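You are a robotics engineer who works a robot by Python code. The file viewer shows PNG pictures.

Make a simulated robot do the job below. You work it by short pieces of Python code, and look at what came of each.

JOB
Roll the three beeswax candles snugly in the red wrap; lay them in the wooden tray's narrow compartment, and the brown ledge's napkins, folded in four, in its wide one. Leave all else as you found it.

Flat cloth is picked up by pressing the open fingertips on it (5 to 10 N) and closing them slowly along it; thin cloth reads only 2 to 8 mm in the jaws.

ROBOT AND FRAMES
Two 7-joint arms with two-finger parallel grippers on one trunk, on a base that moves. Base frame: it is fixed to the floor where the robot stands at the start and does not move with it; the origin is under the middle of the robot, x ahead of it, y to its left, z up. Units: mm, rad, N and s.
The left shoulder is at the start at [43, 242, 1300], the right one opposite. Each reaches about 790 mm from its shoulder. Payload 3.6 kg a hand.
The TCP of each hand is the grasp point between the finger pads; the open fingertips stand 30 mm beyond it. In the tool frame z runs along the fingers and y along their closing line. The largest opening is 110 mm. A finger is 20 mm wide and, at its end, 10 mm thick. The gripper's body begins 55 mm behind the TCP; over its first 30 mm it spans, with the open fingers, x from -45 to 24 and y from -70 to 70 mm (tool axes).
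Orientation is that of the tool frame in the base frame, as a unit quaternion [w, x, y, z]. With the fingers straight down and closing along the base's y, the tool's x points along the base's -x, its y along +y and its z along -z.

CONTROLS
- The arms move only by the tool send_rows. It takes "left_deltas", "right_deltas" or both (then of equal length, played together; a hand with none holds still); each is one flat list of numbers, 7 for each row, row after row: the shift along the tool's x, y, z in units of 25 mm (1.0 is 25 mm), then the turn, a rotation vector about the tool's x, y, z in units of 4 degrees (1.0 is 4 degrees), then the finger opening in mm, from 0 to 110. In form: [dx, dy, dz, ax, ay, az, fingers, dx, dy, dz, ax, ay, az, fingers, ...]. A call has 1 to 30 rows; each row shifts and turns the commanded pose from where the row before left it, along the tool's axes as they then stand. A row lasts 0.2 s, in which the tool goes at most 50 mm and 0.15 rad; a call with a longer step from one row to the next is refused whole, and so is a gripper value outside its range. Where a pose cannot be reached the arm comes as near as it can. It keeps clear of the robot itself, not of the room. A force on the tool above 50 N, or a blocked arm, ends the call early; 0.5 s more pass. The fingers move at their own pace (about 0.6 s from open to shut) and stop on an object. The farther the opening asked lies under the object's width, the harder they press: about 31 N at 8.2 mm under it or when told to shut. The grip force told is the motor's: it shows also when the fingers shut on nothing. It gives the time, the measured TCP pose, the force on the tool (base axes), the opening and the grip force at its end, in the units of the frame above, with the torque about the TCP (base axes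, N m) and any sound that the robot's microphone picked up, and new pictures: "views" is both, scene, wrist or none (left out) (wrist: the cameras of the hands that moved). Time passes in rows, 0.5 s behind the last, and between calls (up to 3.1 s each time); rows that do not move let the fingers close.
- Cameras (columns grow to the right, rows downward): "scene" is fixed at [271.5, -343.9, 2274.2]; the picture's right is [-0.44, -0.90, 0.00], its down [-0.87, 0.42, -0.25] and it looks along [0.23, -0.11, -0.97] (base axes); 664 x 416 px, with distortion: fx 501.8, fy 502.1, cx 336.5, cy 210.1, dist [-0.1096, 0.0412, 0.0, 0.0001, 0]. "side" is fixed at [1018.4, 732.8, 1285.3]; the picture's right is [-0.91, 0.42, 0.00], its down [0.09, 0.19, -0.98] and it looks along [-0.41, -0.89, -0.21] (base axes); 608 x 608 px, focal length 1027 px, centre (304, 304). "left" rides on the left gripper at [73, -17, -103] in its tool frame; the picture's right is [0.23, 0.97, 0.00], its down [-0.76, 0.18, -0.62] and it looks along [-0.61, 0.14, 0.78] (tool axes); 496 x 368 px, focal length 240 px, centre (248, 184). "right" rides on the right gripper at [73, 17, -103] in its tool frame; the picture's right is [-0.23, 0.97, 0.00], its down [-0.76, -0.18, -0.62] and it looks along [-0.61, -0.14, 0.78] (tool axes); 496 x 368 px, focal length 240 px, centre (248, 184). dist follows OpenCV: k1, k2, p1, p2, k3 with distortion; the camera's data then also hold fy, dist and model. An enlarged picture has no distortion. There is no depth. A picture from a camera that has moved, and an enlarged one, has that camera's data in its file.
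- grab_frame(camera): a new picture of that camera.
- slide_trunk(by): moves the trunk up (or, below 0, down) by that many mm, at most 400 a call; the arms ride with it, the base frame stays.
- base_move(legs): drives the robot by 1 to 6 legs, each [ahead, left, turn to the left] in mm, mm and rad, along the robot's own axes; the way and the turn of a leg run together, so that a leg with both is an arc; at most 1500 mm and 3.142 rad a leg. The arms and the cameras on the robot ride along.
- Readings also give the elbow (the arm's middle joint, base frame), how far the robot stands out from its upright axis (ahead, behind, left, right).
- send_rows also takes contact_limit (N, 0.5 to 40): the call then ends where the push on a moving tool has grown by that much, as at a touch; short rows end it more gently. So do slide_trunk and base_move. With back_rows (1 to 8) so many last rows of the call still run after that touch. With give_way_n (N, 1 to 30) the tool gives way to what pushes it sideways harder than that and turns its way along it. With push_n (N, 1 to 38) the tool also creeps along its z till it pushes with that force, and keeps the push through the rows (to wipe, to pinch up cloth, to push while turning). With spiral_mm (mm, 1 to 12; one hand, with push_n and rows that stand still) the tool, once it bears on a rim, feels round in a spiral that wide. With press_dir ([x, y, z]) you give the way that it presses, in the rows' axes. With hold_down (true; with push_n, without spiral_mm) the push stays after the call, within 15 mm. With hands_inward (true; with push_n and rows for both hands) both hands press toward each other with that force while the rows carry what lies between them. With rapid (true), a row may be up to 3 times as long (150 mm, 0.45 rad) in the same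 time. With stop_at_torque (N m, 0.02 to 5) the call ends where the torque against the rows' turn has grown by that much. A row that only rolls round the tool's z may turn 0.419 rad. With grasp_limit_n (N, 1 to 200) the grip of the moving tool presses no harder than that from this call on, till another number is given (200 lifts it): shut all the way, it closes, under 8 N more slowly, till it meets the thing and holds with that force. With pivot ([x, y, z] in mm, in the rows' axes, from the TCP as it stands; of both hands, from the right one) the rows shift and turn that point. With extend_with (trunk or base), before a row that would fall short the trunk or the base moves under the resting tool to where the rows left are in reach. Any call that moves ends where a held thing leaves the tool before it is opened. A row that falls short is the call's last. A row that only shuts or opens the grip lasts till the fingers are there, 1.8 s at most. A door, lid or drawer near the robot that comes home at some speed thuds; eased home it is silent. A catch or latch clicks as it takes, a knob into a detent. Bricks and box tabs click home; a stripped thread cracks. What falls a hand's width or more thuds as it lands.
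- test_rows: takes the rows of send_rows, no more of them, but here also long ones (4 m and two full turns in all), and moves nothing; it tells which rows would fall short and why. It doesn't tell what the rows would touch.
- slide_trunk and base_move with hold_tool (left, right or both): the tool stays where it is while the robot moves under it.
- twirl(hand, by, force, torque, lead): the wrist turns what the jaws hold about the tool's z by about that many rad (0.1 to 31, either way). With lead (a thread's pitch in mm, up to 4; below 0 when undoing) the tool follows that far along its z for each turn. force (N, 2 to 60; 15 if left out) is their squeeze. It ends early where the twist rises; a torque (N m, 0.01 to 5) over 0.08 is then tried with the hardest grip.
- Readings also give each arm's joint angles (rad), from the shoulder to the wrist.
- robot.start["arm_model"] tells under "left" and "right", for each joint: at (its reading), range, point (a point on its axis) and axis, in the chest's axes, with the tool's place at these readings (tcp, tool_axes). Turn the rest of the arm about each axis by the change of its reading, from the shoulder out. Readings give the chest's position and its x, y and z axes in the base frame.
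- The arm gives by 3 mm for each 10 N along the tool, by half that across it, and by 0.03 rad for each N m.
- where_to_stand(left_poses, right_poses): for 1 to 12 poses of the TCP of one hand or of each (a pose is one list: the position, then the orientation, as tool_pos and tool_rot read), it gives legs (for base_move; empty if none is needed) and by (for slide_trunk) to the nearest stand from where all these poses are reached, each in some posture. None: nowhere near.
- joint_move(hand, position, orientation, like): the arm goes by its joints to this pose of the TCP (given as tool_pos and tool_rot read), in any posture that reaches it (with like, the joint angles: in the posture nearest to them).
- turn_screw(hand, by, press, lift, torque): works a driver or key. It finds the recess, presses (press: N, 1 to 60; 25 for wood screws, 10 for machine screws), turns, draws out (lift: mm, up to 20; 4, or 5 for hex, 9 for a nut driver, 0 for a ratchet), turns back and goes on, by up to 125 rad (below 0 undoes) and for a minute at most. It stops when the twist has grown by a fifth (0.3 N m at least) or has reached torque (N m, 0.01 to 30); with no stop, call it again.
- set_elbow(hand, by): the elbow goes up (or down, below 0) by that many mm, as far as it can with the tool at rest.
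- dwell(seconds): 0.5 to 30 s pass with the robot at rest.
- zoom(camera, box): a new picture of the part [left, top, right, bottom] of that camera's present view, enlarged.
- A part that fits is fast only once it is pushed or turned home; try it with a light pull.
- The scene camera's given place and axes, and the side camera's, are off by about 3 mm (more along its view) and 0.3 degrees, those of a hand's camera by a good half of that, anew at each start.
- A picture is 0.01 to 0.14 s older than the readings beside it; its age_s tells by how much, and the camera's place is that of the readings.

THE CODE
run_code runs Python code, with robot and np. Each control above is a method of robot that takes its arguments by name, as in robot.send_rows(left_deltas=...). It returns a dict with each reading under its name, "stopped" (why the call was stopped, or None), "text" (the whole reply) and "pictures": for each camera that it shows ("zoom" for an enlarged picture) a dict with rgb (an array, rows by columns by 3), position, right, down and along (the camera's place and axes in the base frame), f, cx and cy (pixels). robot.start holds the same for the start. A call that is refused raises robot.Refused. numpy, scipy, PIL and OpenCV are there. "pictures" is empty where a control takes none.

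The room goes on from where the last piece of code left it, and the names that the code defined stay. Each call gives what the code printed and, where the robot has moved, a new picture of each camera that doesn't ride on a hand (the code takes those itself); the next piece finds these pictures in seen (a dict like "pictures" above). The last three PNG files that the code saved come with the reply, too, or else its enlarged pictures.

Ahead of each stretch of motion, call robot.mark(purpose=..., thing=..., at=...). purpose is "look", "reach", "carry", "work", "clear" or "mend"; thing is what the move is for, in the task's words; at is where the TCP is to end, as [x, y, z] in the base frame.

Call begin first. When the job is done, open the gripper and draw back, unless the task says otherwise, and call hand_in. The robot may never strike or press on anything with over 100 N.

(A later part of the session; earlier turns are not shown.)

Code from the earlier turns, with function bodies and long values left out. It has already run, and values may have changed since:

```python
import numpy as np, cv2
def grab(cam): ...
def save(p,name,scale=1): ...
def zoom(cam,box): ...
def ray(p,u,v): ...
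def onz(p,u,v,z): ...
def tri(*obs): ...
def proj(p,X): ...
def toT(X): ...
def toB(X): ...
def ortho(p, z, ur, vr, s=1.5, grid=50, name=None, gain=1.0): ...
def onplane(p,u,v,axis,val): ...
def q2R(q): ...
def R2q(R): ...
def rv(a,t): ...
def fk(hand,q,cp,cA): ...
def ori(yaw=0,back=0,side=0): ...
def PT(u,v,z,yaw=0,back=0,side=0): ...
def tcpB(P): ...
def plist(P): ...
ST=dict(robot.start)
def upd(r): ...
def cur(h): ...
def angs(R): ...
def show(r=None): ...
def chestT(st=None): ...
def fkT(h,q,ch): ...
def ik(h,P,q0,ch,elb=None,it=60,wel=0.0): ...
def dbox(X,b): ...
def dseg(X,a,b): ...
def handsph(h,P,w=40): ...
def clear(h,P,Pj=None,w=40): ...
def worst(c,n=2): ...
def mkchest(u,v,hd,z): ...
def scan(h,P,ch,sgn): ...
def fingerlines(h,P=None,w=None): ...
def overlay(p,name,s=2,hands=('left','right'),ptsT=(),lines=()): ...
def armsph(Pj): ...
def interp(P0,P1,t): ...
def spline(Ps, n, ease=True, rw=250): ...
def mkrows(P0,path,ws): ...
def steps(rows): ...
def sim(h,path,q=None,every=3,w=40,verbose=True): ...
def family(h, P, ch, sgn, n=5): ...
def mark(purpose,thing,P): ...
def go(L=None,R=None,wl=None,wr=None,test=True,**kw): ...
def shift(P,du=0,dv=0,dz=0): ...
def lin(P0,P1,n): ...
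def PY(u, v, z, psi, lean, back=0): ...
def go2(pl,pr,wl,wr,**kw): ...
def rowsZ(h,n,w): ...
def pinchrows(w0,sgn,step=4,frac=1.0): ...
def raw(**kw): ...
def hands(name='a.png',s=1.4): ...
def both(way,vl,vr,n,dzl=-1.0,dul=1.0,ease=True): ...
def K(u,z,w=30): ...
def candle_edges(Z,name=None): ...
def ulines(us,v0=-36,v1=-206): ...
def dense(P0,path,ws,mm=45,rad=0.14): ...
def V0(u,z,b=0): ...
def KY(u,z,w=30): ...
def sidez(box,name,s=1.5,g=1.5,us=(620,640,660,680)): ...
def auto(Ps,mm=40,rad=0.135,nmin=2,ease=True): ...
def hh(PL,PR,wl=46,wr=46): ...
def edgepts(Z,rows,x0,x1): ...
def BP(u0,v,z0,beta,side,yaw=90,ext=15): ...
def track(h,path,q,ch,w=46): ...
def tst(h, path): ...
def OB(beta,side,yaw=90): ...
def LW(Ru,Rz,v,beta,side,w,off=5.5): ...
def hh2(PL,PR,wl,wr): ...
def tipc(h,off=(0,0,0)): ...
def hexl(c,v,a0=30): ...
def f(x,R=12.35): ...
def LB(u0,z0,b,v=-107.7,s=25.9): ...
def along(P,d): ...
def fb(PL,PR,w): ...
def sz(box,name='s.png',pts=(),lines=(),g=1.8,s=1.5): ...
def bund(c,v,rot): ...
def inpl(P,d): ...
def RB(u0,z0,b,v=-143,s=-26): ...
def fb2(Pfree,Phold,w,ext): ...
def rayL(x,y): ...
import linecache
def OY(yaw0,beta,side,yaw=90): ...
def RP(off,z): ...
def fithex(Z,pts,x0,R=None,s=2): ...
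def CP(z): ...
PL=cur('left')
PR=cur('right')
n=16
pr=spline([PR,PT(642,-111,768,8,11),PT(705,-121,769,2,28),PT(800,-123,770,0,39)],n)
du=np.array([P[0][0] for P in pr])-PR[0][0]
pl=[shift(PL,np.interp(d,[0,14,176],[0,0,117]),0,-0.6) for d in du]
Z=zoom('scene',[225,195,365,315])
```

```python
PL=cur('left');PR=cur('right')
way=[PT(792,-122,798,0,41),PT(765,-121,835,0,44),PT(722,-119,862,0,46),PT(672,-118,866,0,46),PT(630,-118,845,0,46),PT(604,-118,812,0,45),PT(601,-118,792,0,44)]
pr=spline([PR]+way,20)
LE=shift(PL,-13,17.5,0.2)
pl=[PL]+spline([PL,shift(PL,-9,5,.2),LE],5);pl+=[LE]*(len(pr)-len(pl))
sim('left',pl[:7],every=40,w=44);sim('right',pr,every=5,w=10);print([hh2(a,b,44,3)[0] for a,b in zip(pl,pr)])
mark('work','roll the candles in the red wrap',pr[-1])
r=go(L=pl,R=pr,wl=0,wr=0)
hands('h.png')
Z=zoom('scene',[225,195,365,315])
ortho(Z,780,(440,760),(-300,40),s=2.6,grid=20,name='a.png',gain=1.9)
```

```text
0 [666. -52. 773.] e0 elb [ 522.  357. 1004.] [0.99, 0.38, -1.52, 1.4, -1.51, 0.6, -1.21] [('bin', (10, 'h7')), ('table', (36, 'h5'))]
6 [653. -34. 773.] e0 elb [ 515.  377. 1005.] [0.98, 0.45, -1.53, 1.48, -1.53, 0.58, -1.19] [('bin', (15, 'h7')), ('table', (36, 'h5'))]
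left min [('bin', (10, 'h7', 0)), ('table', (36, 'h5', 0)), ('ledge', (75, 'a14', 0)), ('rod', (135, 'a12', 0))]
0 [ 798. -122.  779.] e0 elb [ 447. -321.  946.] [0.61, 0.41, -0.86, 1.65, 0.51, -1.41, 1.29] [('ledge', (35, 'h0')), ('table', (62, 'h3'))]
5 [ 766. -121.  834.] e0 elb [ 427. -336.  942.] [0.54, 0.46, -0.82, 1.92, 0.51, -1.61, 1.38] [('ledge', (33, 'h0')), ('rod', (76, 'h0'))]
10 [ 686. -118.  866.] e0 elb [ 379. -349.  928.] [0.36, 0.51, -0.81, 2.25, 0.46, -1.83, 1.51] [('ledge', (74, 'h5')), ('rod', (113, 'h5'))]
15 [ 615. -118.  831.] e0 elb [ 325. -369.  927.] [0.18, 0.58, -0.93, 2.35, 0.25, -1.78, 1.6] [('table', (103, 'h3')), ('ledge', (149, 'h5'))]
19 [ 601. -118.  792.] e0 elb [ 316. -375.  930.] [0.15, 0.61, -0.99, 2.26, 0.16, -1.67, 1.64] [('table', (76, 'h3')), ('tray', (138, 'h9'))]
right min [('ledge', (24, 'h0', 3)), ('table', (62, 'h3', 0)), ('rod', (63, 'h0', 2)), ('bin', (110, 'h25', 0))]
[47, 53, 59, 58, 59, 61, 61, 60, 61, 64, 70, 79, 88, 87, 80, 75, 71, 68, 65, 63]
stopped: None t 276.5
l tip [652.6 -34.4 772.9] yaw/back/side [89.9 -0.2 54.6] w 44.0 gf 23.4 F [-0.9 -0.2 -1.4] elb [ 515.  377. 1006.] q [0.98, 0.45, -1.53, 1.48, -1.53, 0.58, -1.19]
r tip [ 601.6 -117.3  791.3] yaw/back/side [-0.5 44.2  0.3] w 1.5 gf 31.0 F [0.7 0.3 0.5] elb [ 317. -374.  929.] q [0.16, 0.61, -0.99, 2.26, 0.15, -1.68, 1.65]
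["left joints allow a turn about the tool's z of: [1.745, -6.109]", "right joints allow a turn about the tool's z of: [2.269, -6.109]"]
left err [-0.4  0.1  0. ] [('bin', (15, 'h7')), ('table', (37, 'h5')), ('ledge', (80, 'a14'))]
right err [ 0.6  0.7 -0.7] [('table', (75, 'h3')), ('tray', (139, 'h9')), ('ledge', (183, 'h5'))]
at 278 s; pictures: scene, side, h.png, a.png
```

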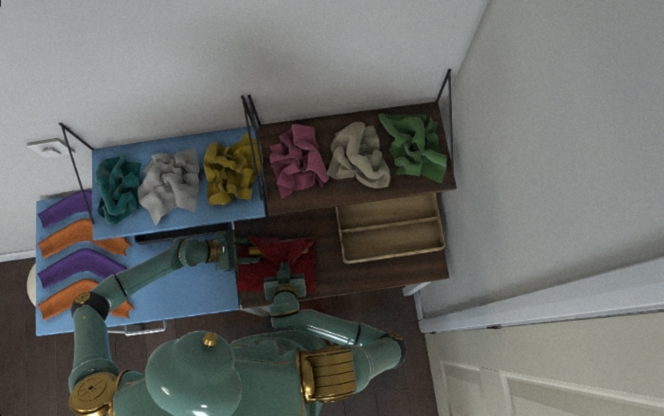

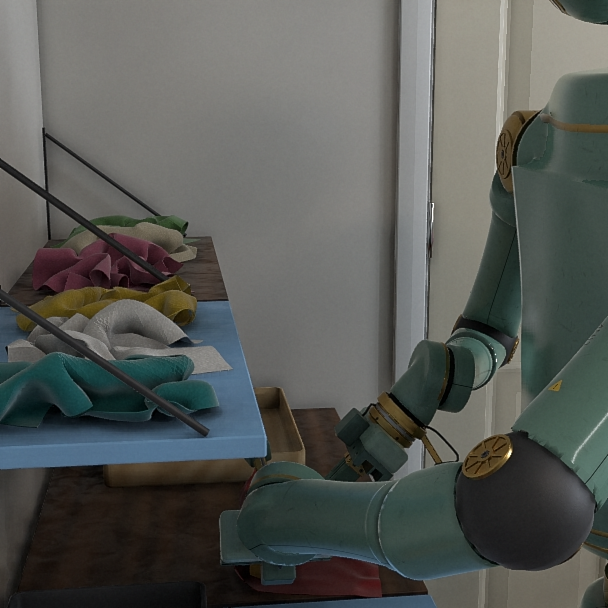

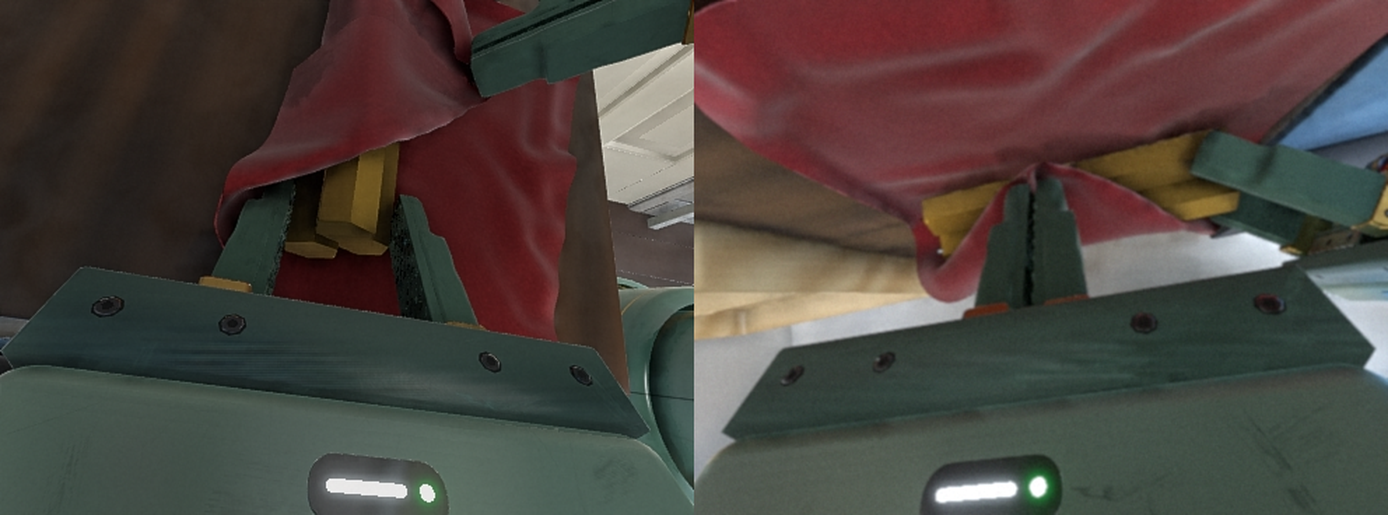

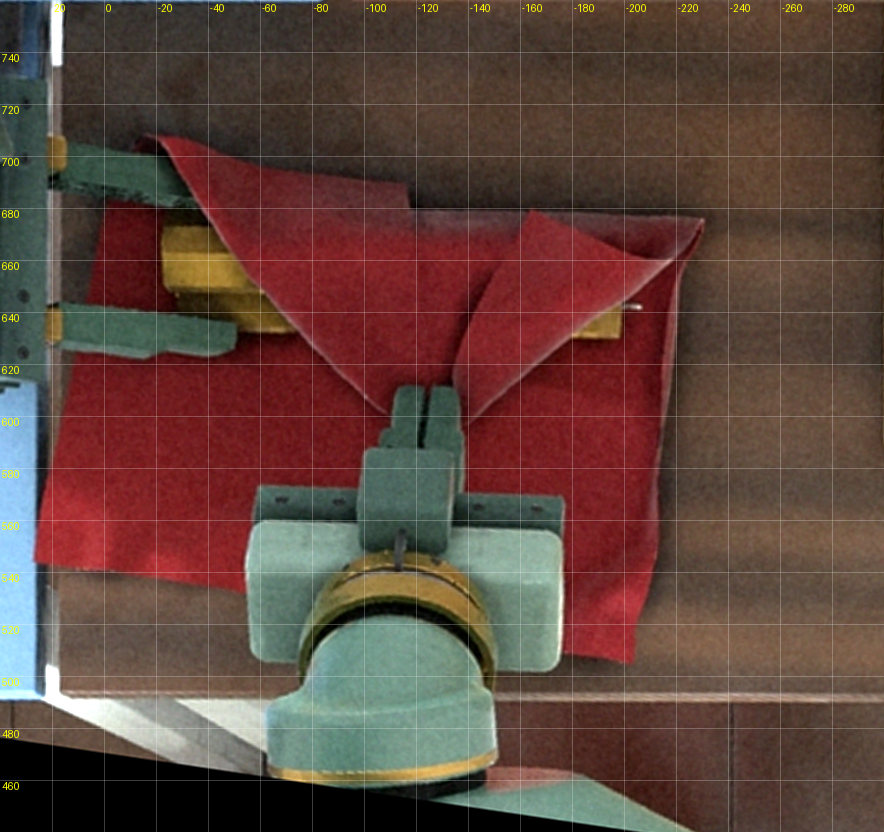

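```python
PL=cur('left');PR=cur('right')
way=[PT(612,-118,835,0,46),PT(660,-119,874,0,49),PT(725,-121,884,0,52),PT(782,-123,876,0,53),PT(778,-124,840,0,47),PT(764,-124,806,0,40)]
pr=spline([PR]+way,18)
LE=shift(PL,-24,0,0.3)
pl=[PL]*4+spline([PL,LE],7);pl+=[LE]*(len(pr)-len(pl))
def camclr(PR,PL):
    X,r=handsph('right',PR,4);c=np.array([PL[0][0]+4,780]);return round((np.hypot(X[:,0]-c[0],X[:,2]-c[1])-r).min()-25)
sim('right',pr,every=50,w=10);print([hh2(a,b,44,3)[0] for a,b in zip(pl,pr)],[camclr(b,a) for a,b in zip(pl,pr)])
mark('mend','red wrap',PT(830,-124,772,0,42))
r=go(L=pl[:13],R=pr[:13],wl=0,wr=0)
hands('h.png')
Zs=sz([130,420,440,608],name='s.png',s=1.6)
```

```text
0 [ 602. -117.  802.] e0 elb [ 318. -374.  929.] [0.16, 0.6, -0.98, 2.29, 0.17, -1.71, 1.64] [('table', (83, 'h3')), ('tray', (142, 'h9'))]
17 [ 764. -124.  806.] e0 elb [ 431. -339.  944.] [0.56, 0.47, -0.85, 1.85, 0.55, -1.57, 1.38] [('ledge', (36, 'h0')), ('rod', (77, 'h0'))]
right min [('ledge', (28, 'h1', 12)), ('rod', (58, 'h6', 11)), ('table', (83, 'h3', 0)), ('bin', (127, 'h25', 17))]
[65, 69, 74, 81, 89, 93, 81, 72, 66, 61, 63, 66, 68, 67, 68, 68, 69, 70] [105, 110, 116, 121, 124, 124, 122, 119, 115, 100, 87, 77, 72, 63, 53, 47, 43, 40]
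stopped: None t 280.7
l tip [628.9 -34.2 773.7] yaw/back/side [90.   0.  54.6] w 44.0 gf 23.5 F [ 0.1 -0.4 -1.4] elb [ 511.  388. 1007.] q [0.98, 0.49, -1.57, 1.58, -1.63, 0.52, -1.04]
r tip [ 782.2 -122.8  873.6] yaw/back/side [-0.4 52.3  0.7] w 1.5 gf 31.0 F [-0.4  0.2  0.1] elb [ 432. -343.  948.] q [0.57, 0.49, -0.84, 1.98, 0.39, -1.57, 1.42]
["left joints allow a turn about the tool's z of: [1.92, -4.712]", "right joints allow a turn about the tool's z of: [1.92, -5.76]"]
left err [0.3 0.2 0.5] [('bin', (36, 'h7')), ('table', (38, 'h5')), ('ledge', (91, 'h0'))]
right err [ 0.3  0.3 -0.9] [('ledge', (28, 'h1')), ('rod', (59, 'h6')), ('table', (121, 'h3'))]
at 282 s; pictures: scene, side, h.png, s.png
```

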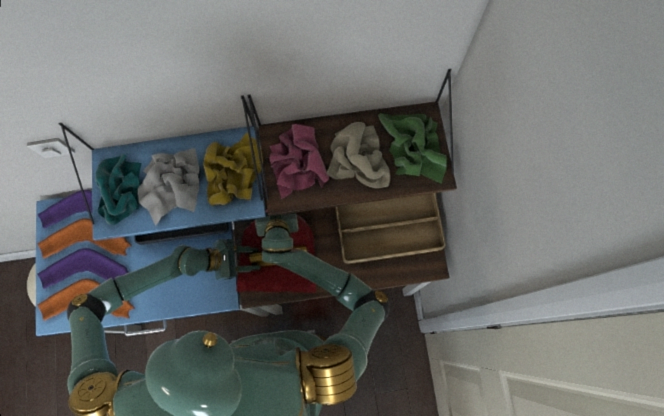

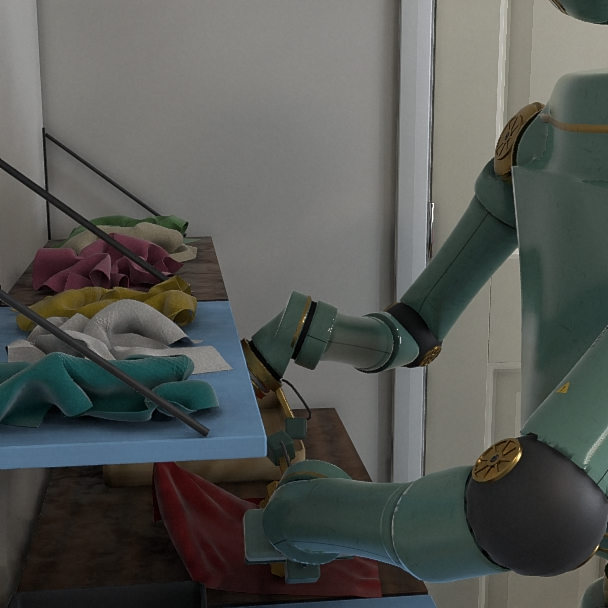

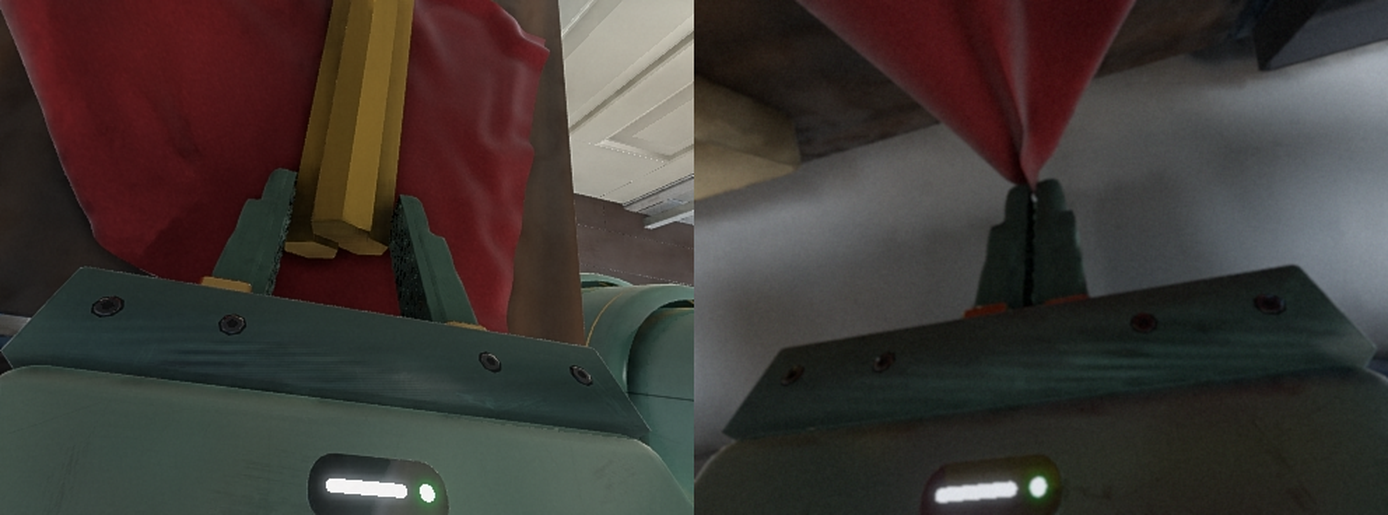

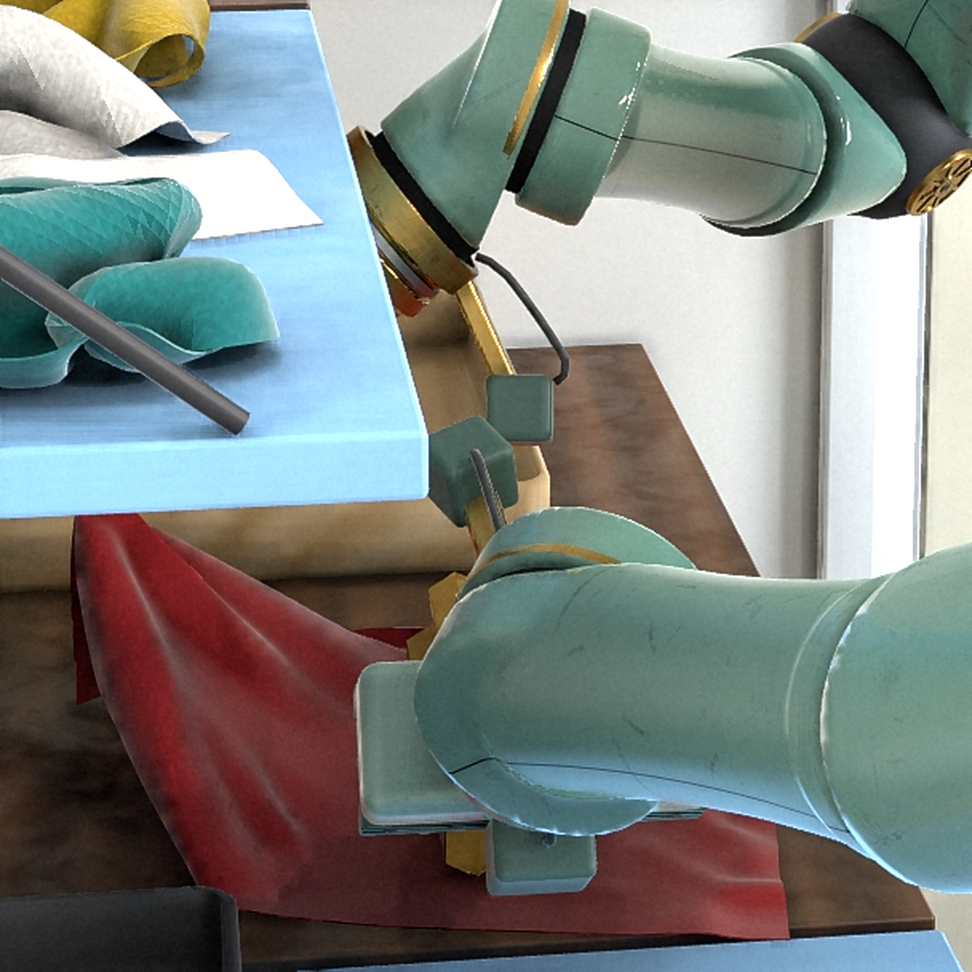

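```python
Zs=sz([130,450,290,608],name='s.png',s=1.6,g=2.4,pts=[[782,-123,756],[760,-123,756],[782,-80,756],[740,-20,756]])
Z=zoom('left',[0,0,200,230]);Z['rgb']=np.clip(Z['rgb']*2.2,0,255).astype(np.uint8);save(Z,'l.png',1.5)
```

```text
at 285 s; pictures: s.png, l.png
```

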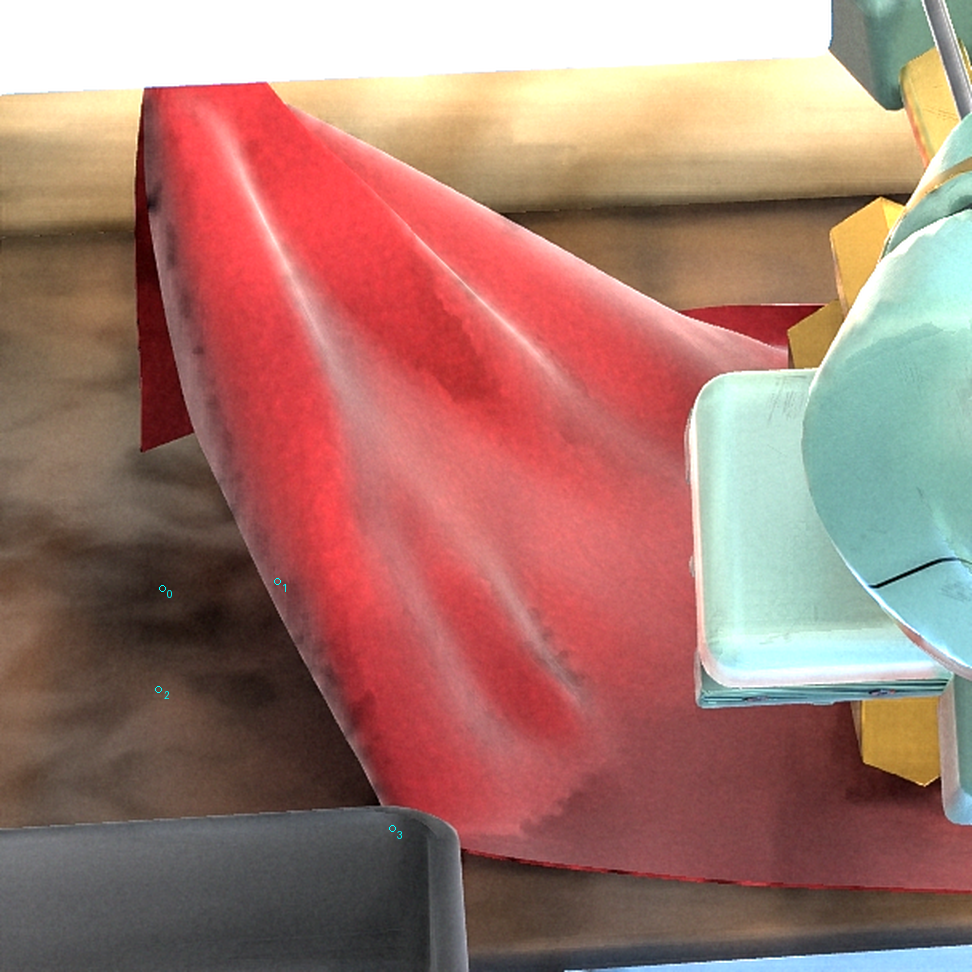

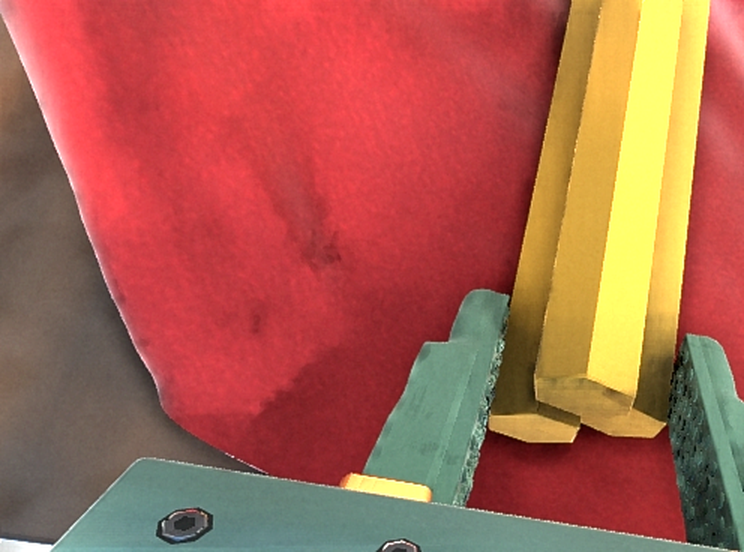

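```python
PR=cur('right');PL=cur('left')
pr=spline([PR,PT(780,-102,838,0,48),PT(792,-103,800,-2,42),PT(828,-120,774,-5,43)],11)
sim('right',pr,every=50,w=10);print([hh2(PL,b,44,3)[0] for b in pr],[camclr(b,PL) for b in pr])
r=go(R=pr,wr=0)
hands('h.png')
Zs=sz([100,450,440,608],name='s.png',s=1.8,g=2.2)
```

```text
0 [ 781. -117.  868.] e0 elb [ 434. -339.  946.] [0.57, 0.47, -0.84, 1.96, 0.39, -1.57, 1.42] [('ledge', (30, 'h1')), ('rod', (63, 'h6'))]
10 [ 828. -120.  774.] e0 elb [ 460. -310.  950.] [0.66, 0.38, -0.88, 1.52, 0.42, -1.28, 1.36] [('ledge', (44, 'h0')), ('table', (49, 'h3'))]
right min [('ledge', (30, 'h1', 0)), ('table', (49, 'h3', 10)), ('rod', (63, 'h6', 0)), ('bin', (98, 'h25', 7))]
[61, 54, 49, 48, 52, 60, 53, 45, 42, 42, 44] [68, 63, 56, 48, 39, 30, 23, 15, 12, 13, 15]
stopped: None t 289.3
l tip [629.1 -34.1 773.7] yaw/back/side [90.   0.  54.6] w 44.0 gf 23.1 F [ 0.2 -0.5 -1.4] elb [ 511.  388. 1007.] q [0.98, 0.49, -1.57, 1.58, -1.62, 0.52, -1.04]
r tip [ 827.5 -119.7  773.9] yaw/back/side [-4.3 42.7 -0.6] w 1.5 gf 31.0 F [-0.3  0.1  0.3] elb [ 461. -312.  951.] q [0.66, 0.39, -0.89, 1.53, 0.43, -1.28, 1.35]
["right joints allow a turn about the tool's z of: [2.094, -5.585]"]
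right err [-0.5  0.3 -0.1] [('ledge', (43, 'h0')), ('table', (50, 'h3')), ('rod', (68, 'h0'))]
at 290 s; pictures: scene, side, h.png, s.png
```

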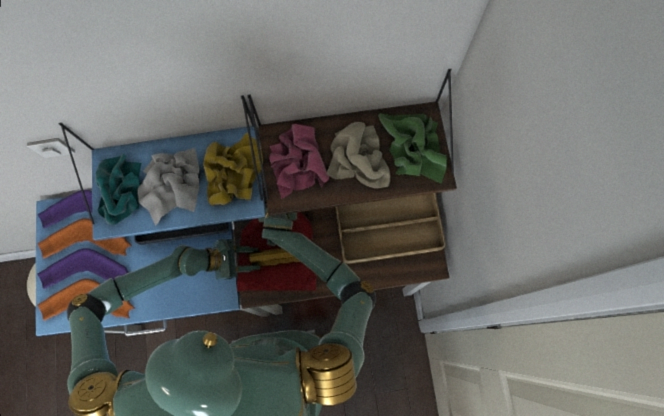

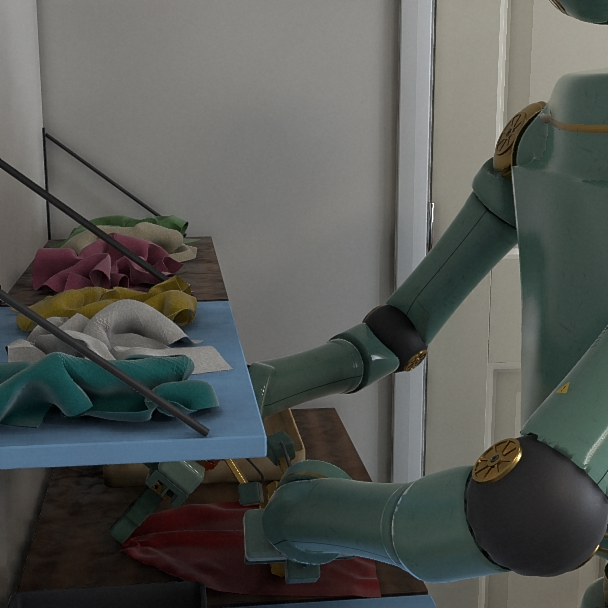

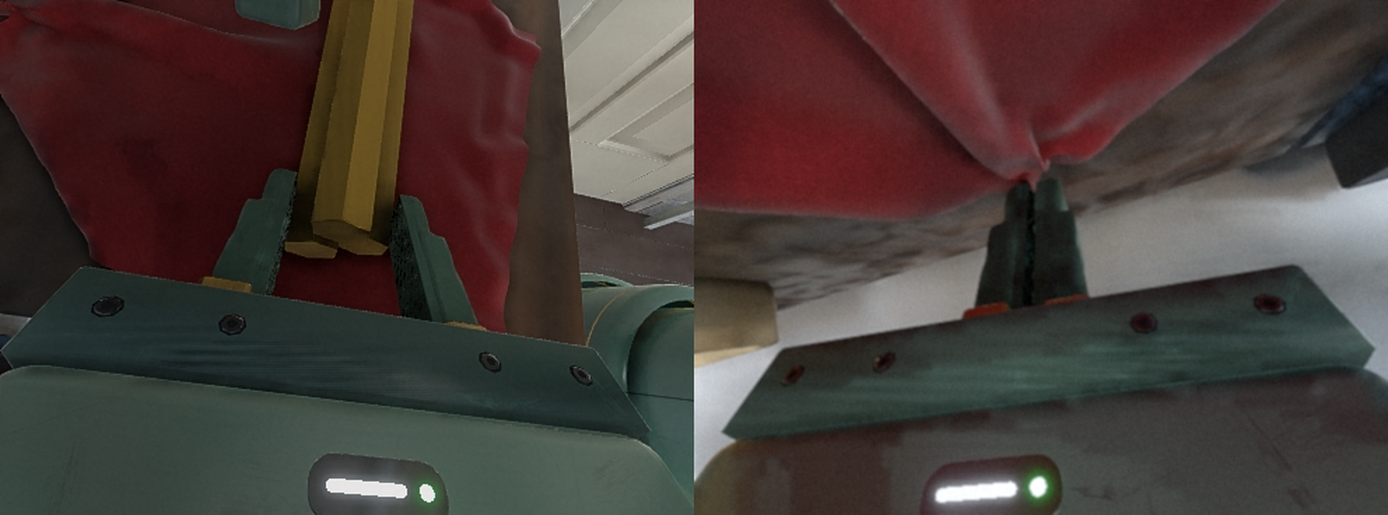

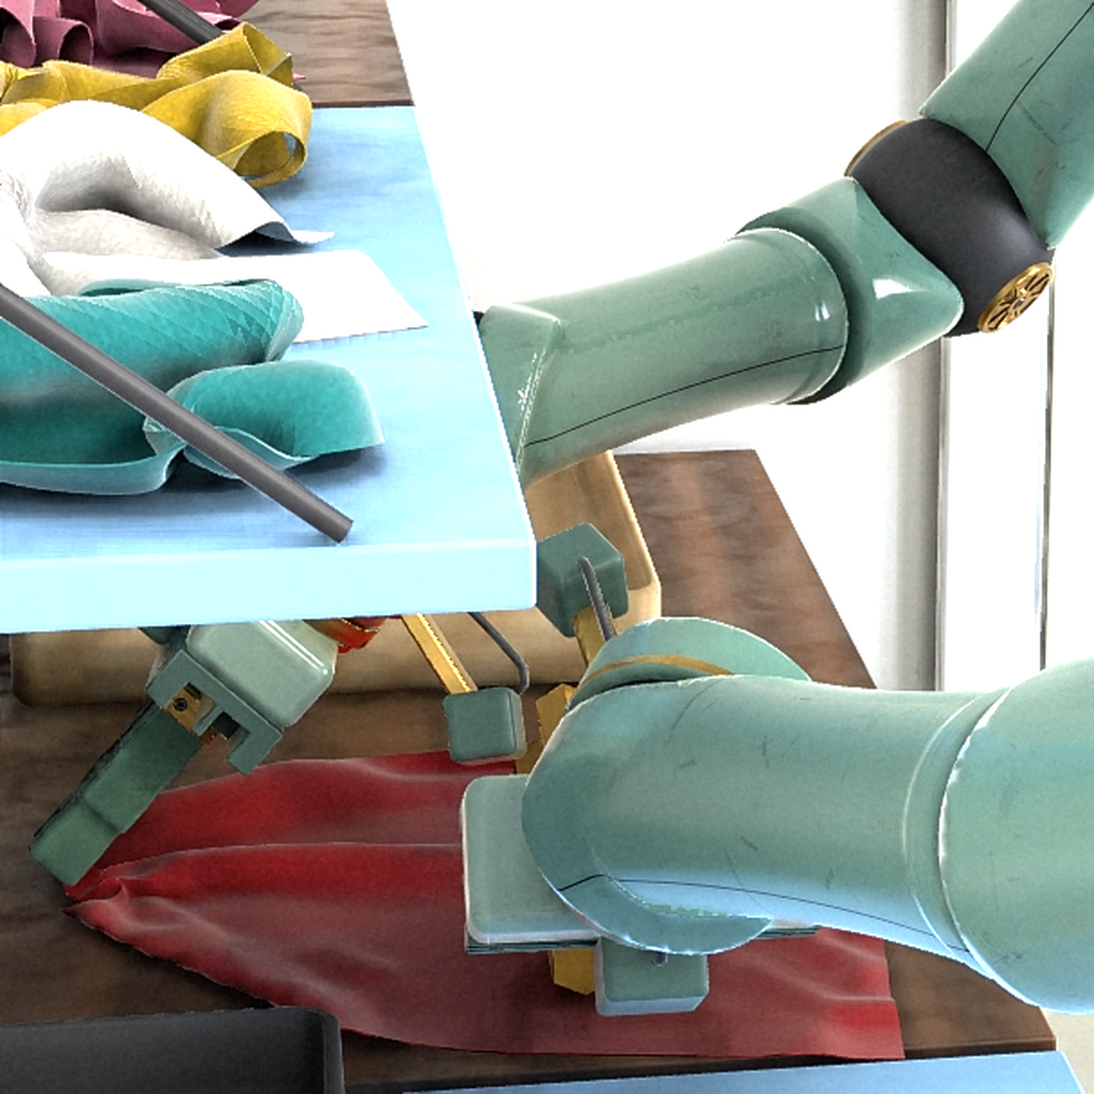

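```python
ks=sorted([k for k in linecache.cache if k.startswith('code')],key=lambda k:int(k[4:]))
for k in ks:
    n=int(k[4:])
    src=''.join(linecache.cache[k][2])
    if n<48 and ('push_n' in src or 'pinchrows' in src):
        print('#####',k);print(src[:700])
Z=zoom('scene',[215,195,365,315])
ortho(Z,756,(460,760),(-300,60),s=2.6,grid=20,name='a.png',gain=1.9)
```

```text
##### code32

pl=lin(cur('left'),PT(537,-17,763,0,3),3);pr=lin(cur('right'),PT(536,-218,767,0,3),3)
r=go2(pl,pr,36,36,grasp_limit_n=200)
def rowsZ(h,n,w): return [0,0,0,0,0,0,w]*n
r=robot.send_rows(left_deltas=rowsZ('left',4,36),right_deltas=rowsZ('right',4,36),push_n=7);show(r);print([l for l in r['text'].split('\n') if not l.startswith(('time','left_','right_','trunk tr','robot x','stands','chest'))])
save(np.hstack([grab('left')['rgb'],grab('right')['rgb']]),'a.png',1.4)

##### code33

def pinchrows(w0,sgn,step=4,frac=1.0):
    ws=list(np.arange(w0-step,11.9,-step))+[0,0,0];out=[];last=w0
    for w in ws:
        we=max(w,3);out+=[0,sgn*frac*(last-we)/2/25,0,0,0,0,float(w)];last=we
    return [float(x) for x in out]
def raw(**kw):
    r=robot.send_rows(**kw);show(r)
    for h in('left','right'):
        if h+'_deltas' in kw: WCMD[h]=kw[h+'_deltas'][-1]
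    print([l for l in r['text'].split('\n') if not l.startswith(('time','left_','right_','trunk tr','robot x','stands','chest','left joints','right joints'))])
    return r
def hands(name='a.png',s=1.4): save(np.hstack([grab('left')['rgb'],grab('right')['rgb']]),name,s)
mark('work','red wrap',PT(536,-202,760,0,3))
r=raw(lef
at 292 s; pictures: a.png
```

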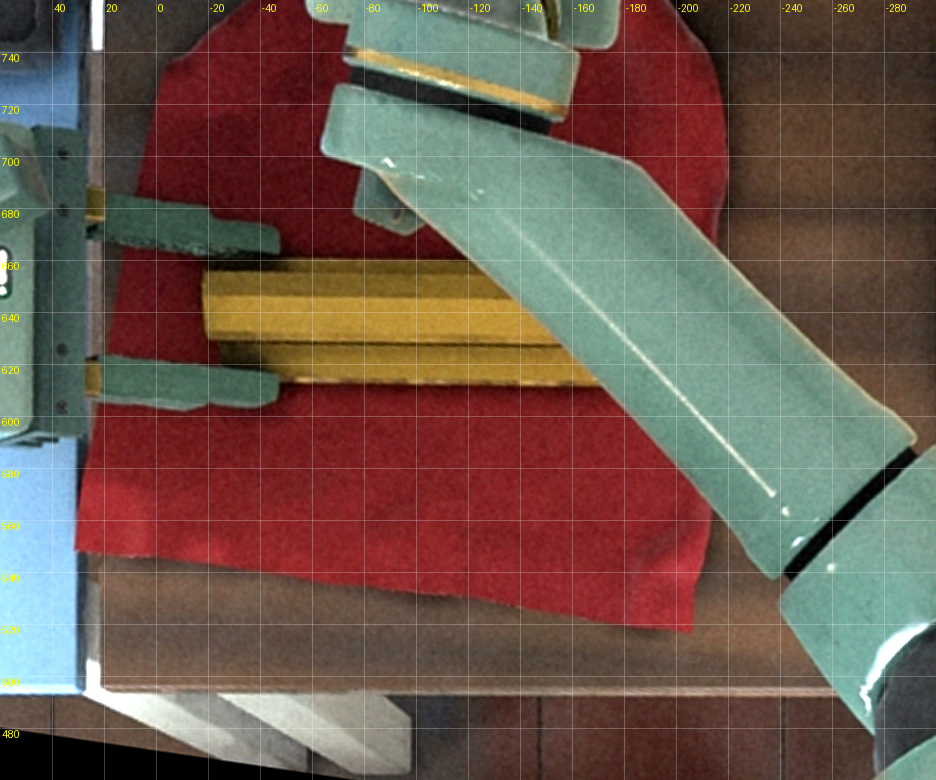

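```python
PR=cur('right');PL=cur('left')
PK=(np.array([605,215,773.5]),OB(0,54.6))
pl=spline([PL,shift(PL,-1,25,12),shift(PK,0,-30,12),shift(PK,0,0,1.5)],16)
GR=PT(534,-176,790,-7.5,3)
pr=[PR,PR]+spline([PR,PT(815,-122,800,-5,42),PT(720,-140,835,-6,30),PT(600,-168,825,-7,10),GR],14)
print(steps(mkrows(PL,pl,0)),steps(mkrows(PR,pr,0)))
sim('left',pl,every=5,w=44);sim('right',pr,every=5,w=32);print([hh2(a,b,44,32)[0] for a,b in zip(pl,pr)],[camclr(b,a) for a,b in zip(pl,pr)])
mark('mend','beeswax candles',PK)
r=go(L=pl,R=pr,wl=0,wr=[20,28]+[32]*14)
hands('h.png')
```

```text
(np.float64(21.0), np.float64(0.0)) (np.float64(29.2), np.float64(0.085))
0 [629. -26. 779.] e0 elb [ 510.  396. 1011.] [0.99, 0.52, -1.57, 1.61, -1.62, 0.52, -1.04] [('bin', (39, 'h7')), ('table', (43, 'h5'))]
5 [622.  49. 786.] e0 elb [ 479.  453. 1026.] [0.95, 0.73, -1.51, 1.72, -1.48, 0.58, -1.26] [('bin', (48, 'h7')), ('table', (50, 'h5'))]
10 [607. 149. 786.] e0 elb [ 427.  509. 1050.] [0.84, 0.97, -1.4, 1.76, -1.26, 0.72, -1.65] [('table', (50, 'h5')), ('bin', (61, 'h7'))]
15 [605. 215. 775.] e0 elb [ 403.  527. 1062.] [0.76, 1.07, -1.33, 1.66, -1.12, 0.86, -1.94] [('table', (39, 'h5')), ('bin', (60, 'h7'))]
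left min [('table', (39, 'h5', 15)), ('bin', (39, 'h7', 0)), ('ledge', (81, 'h0', 2)), ('rod', (128, 'h0', 9))]
0 [ 827. -120.  774.] e0 elb [ 461. -313.  951.] [0.66, 0.39, -0.89, 1.53, 0.43, -1.28, 1.35] [('ledge', (43, 'h0')), ('table', (50, 'h3'))]
5 [ 775. -129.  824.] e0 elb [ 445. -332.  949.] [0.6, 0.45, -0.78, 1.84, 0.7, -1.68, 1.44] [('ledge', (2, 'h0')), ('rod', (45, 'h0'))]
10 [ 629. -162.  829.] e0 elb [ 391. -364.  940.] [0.4, 0.55, -0.63, 2.21, 1.32, -2.33, 1.81] [('ledge', (66, 'h0')), ('rod', (111, 'h0'))]
15 [ 534. -176.  790.] e0 elb [ 339. -389.  941.] [0.21, 0.64, -0.63, 2.3, 1.43, -2.37, 1.92] [('table', (109, 'h27')), ('tray', (109, 'h7'))]
right min [('ledge', (2, 'h0', 5)), ('rod', (42, 'h0', 4)), ('table', (50, 'h3', 0)), ('bin', (105, 'h25', 0))]
[48, 55, 72, 93, 119, 148, 168, 190, 214, 239, 262, 281, 297, 310, 321, 330] [15, 15, 25, 36, 50, 66, 84, 96, 97, 97, 95, 95, 93, 90, 88, 85]
stopped: None t 296.2
l tip [604.6 215.1 773.9] yaw/back/side [90.1 -0.1 54.6] w 44.0 gf 23.6 F [-0.  -0.3 -1.1] elb [ 401.  527. 1059.] q [0.74, 1.06, -1.3, 1.66, -1.14, 0.87, -1.94]
r tip [ 533.1 -174.4  789. ] yaw/back/side [-7.6  3.1  0.1] w 31.5 gf 0.0 F [0.  0.3 0.3] elb [ 343. -393.  944.] q [0.23, 0.66, -0.66, 2.31, 1.42, -2.35, 1.94]
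["left joints allow a turn about the tool's z of: [1.047, -5.76]", "right joints allow a turn about the tool's z of: [1.571, -5.061]"]
left err [-0.4  0.1 -1.1] [('table', (38, 'h5')), ('bin', (59, 'h7')), ('ledge', (108, 'h3'))]
right err [-0.9  1.6 -1. ] [('table', (108, 'h27')), ('tray', (110, 'h7')), ('ledge', (118, 'h0'))]
at 296 s; pictures: scene, side, h.png
```

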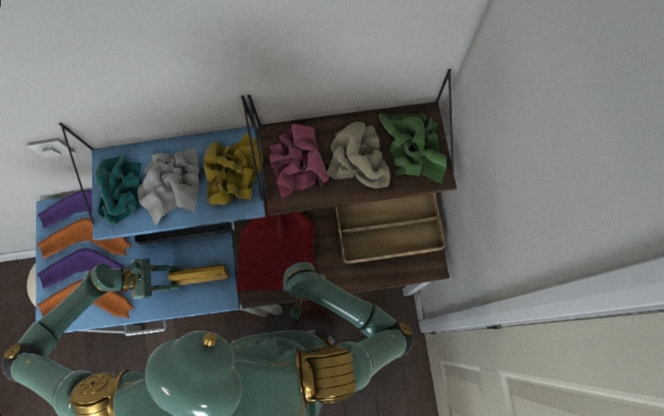

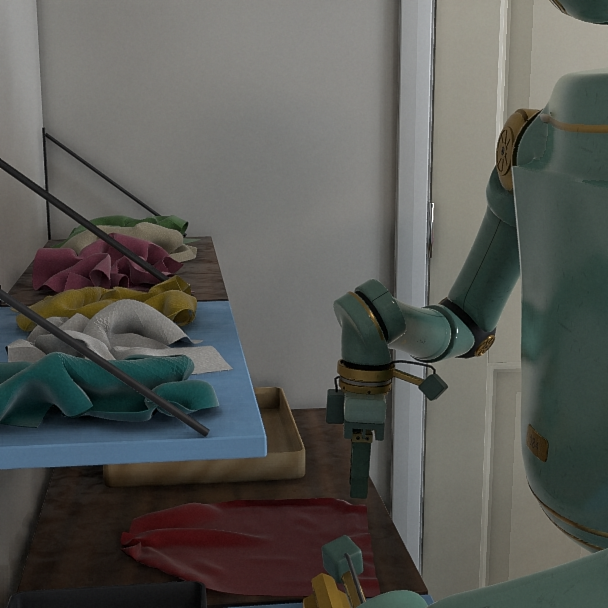

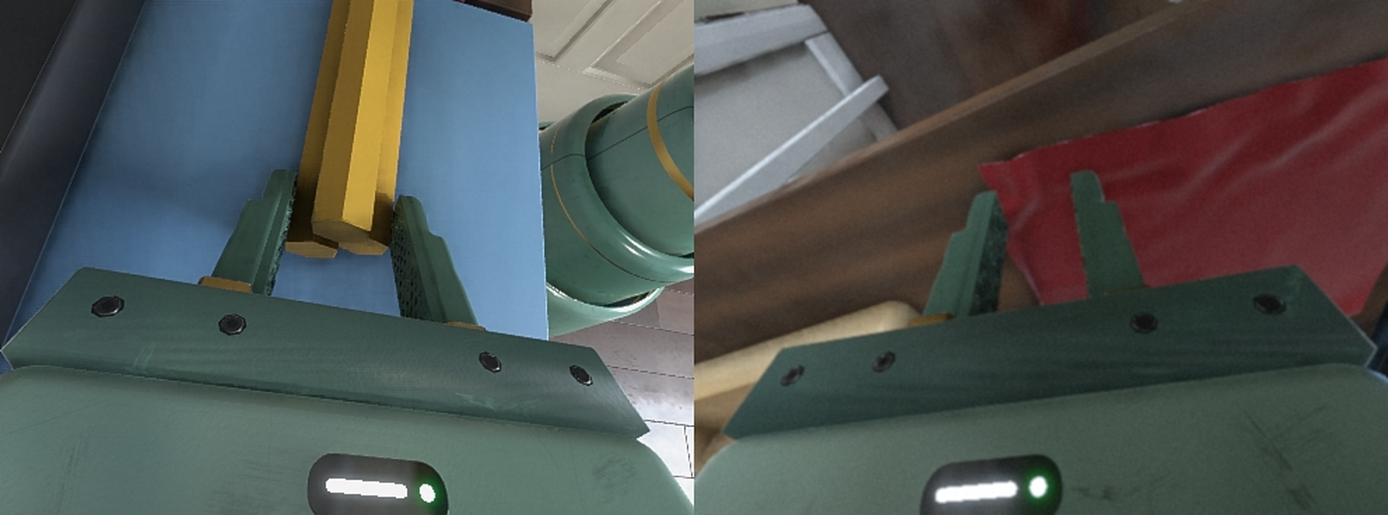

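```python
_go=go
def go(L=None,R=None,wl=None,wr=None,thr=8,skip=(),**kw):
    for h,path,w in(('left',L,wl),('right',R,wr)):
        if path is None: continue
        ww=ST[h+'_grip_width'] if w is None else float(np.max(w))
        q=np.array(ST[h+'_joint angles']);ch=chestT();c0=clear(h,cur(h),fkT(h,q,ch)[2],ww);bad={}
        for i,P in enumerate(path):
            q,e,Pj=ik(h,P,q,ch)
            for k,v in clear(h,P,Pj,ww).items():
                if k not in skip and v[0]<min(thr,c0[k][0]-1) and (k not in bad or v[0]<bad[k][0]):bad[k]=(v[0],v[1],i)
        if bad: print('NOT SENT, clearance',h,bad);return None
    return _go(L=L,R=R,wl=wl,wr=wr,**kw)
P=cur('left')
r=go(L=[shift(P,0,0,-1),shift(P,0,0,-2),shift(P,0,0,-3)],wl=0,contact_limit=2.0)
```

```text
stopped: stopped in row 3 (left hand): the force on the tool changed by as much as was asked; the commanded pose now lies on the row's line, as far along as the tool got t 300.0
l tip [605.2 215.2 772.3] yaw/back/side [90.1 -0.3 55.1] w 44.0 gf 23.1 F [-0.6 -0.9  2.7] elb [ 402.  525. 1057.] q [0.74, 1.06, -1.3, 1.64, -1.13, 0.89, -1.96]
r tip [ 533.3 -174.5  789.1] yaw/back/side [-7.6  3.1  0.1] w 31.5 gf 0.2 F [0.2 0.3 0.4] elb [ 343. -393.  944.] q [0.23, 0.66, -0.66, 2.3, 1.42, -2.35, 1.94]
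["left joints allow a turn about the tool's z of: [1.047, -5.76]", "stopped in row 3 (left hand): the force on the tool changed by as much as was asked; the commanded pose now lies on the row's line, as far along as the tool got"]
left err [0.6 0.1 1.4] [('table', (35, 'h5')), ('bin', (58, 'h7')), ('ledge', (109, 'h3'))]
at 300 s; pictures: scene, side
```

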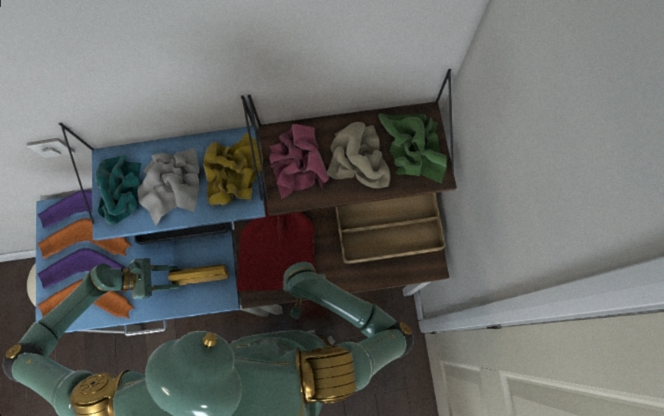

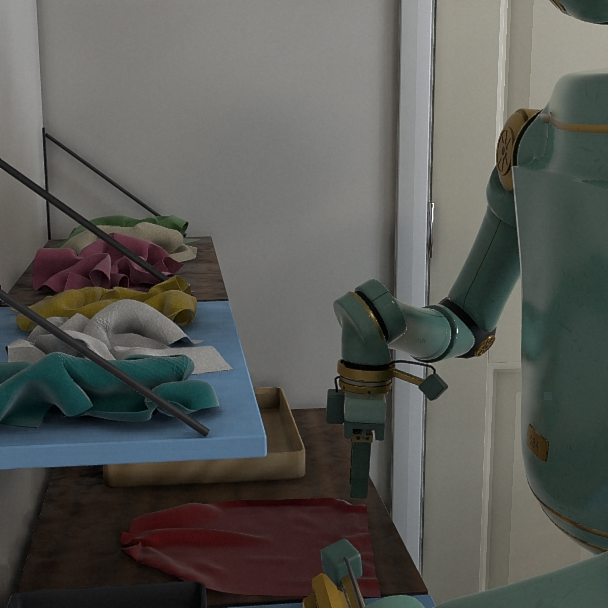

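```python
P=cur('left')
r=go(L=[shift(P,0,0,0.8),shift(P,0,0,.8),shift(P,0,0,.8),shift(P,0,0,.8)],wl=[40,45,50,50])
Z=zoom('left',[170,60,320,200]);Z['rgb']=np.clip(Z['rgb']*1.5,0,255).astype(np.uint8);save(Z,'l.png',1.6)
```

```text
stopped: None t 303.7
l tip [605.4 215.2 773.5] yaw/back/side [90.1 -0.2 55. ] w 50.0 gf 0.0 F [ 0.1 -0.5  0.1] elb [ 402.  526. 1058.] q [0.74, 1.06, -1.3, 1.65, -1.13, 0.88, -1.96]
r tip [ 533.4 -174.4  789.1] yaw/back/side [-7.6  3.1  0.1] w 31.5 gf 0.1 F [0.2 0.3 0.3] elb [ 343. -393.  944.] q [0.23, 0.66, -0.66, 2.3, 1.42, -2.35, 1.94]
["left joints allow a turn about the tool's z of: [1.047, -5.76]"]
left err [0.2 0.1 0.4] [('table', (37, 'h5')), ('bin', (58, 'h7')), ('ledge', (108, 'h3'))]
at 304 s; pictures: scene, side, l.png
```

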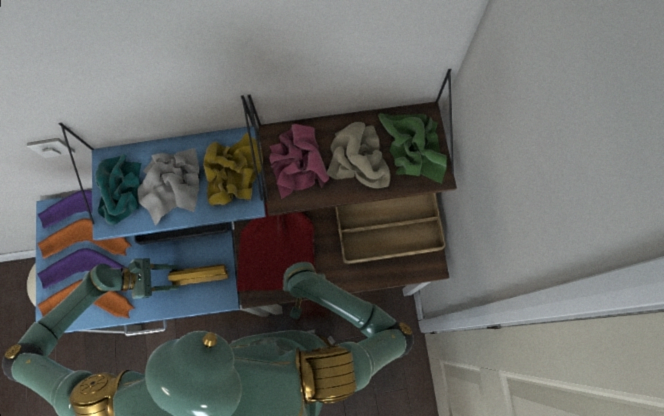

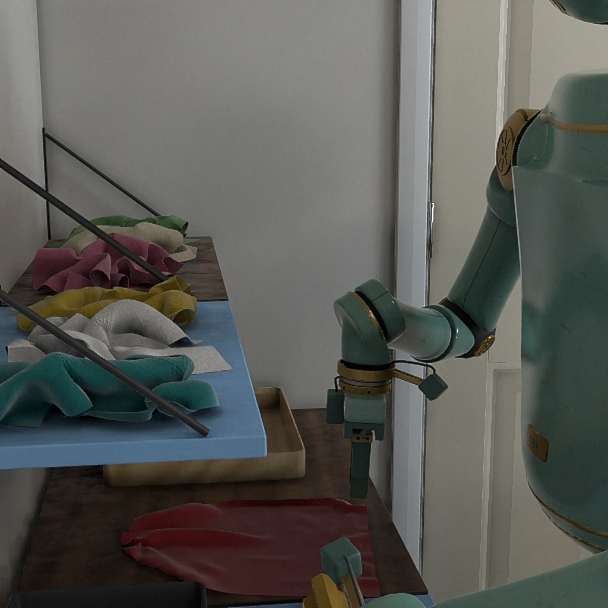

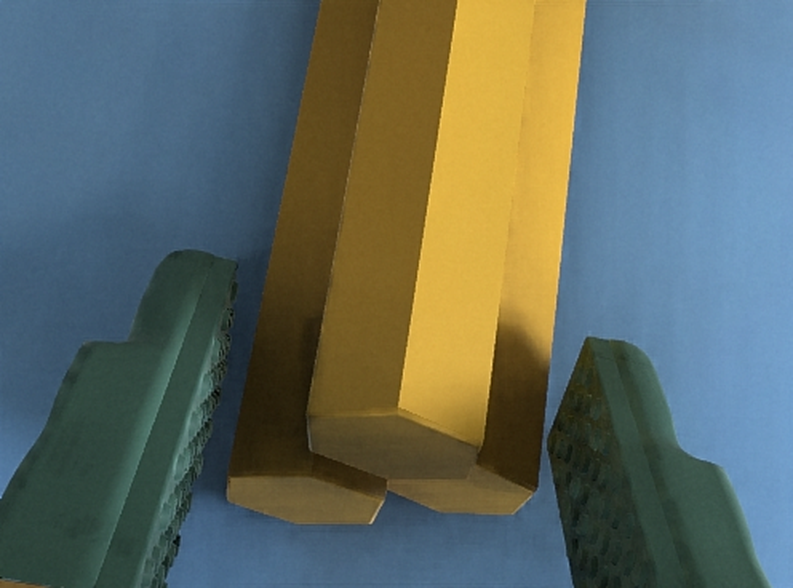

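```python
import inspect, linecache
show()
S=grab('scene');save(S['rgb'],'a.png',1.6)
Z=zoom('scene',[225,195,365,315]);ortho(Z,756,(440,900),(-330,300),1.6,50,'b.png',1.3)
Sd=grab('side');save(np.clip(Sd['rgb']*1.5,0,255).astype(np.uint8),'c.png',1.5)
```

```text
l tip [605.4 215.2 773.5] yaw/back/side [90.1 -0.2 55. ] w 50.0 gf 0.0 F [ 0.1 -0.5  0.1] elb [ 402.  526. 1058.] q [0.74, 1.06, -1.3, 1.65, -1.13, 0.88, -1.96]
r tip [ 533.4 -174.4  789.1] yaw/back/side [-7.6  3.1  0.1] w 31.5 gf 0.1 F [0.2 0.3 0.3] elb [ 343. -393.  944.] q [0.23, 0.66, -0.66, 2.3, 1.42, -2.35, 1.94]
at 304 s; pictures: a.png, b.png, c.png
```

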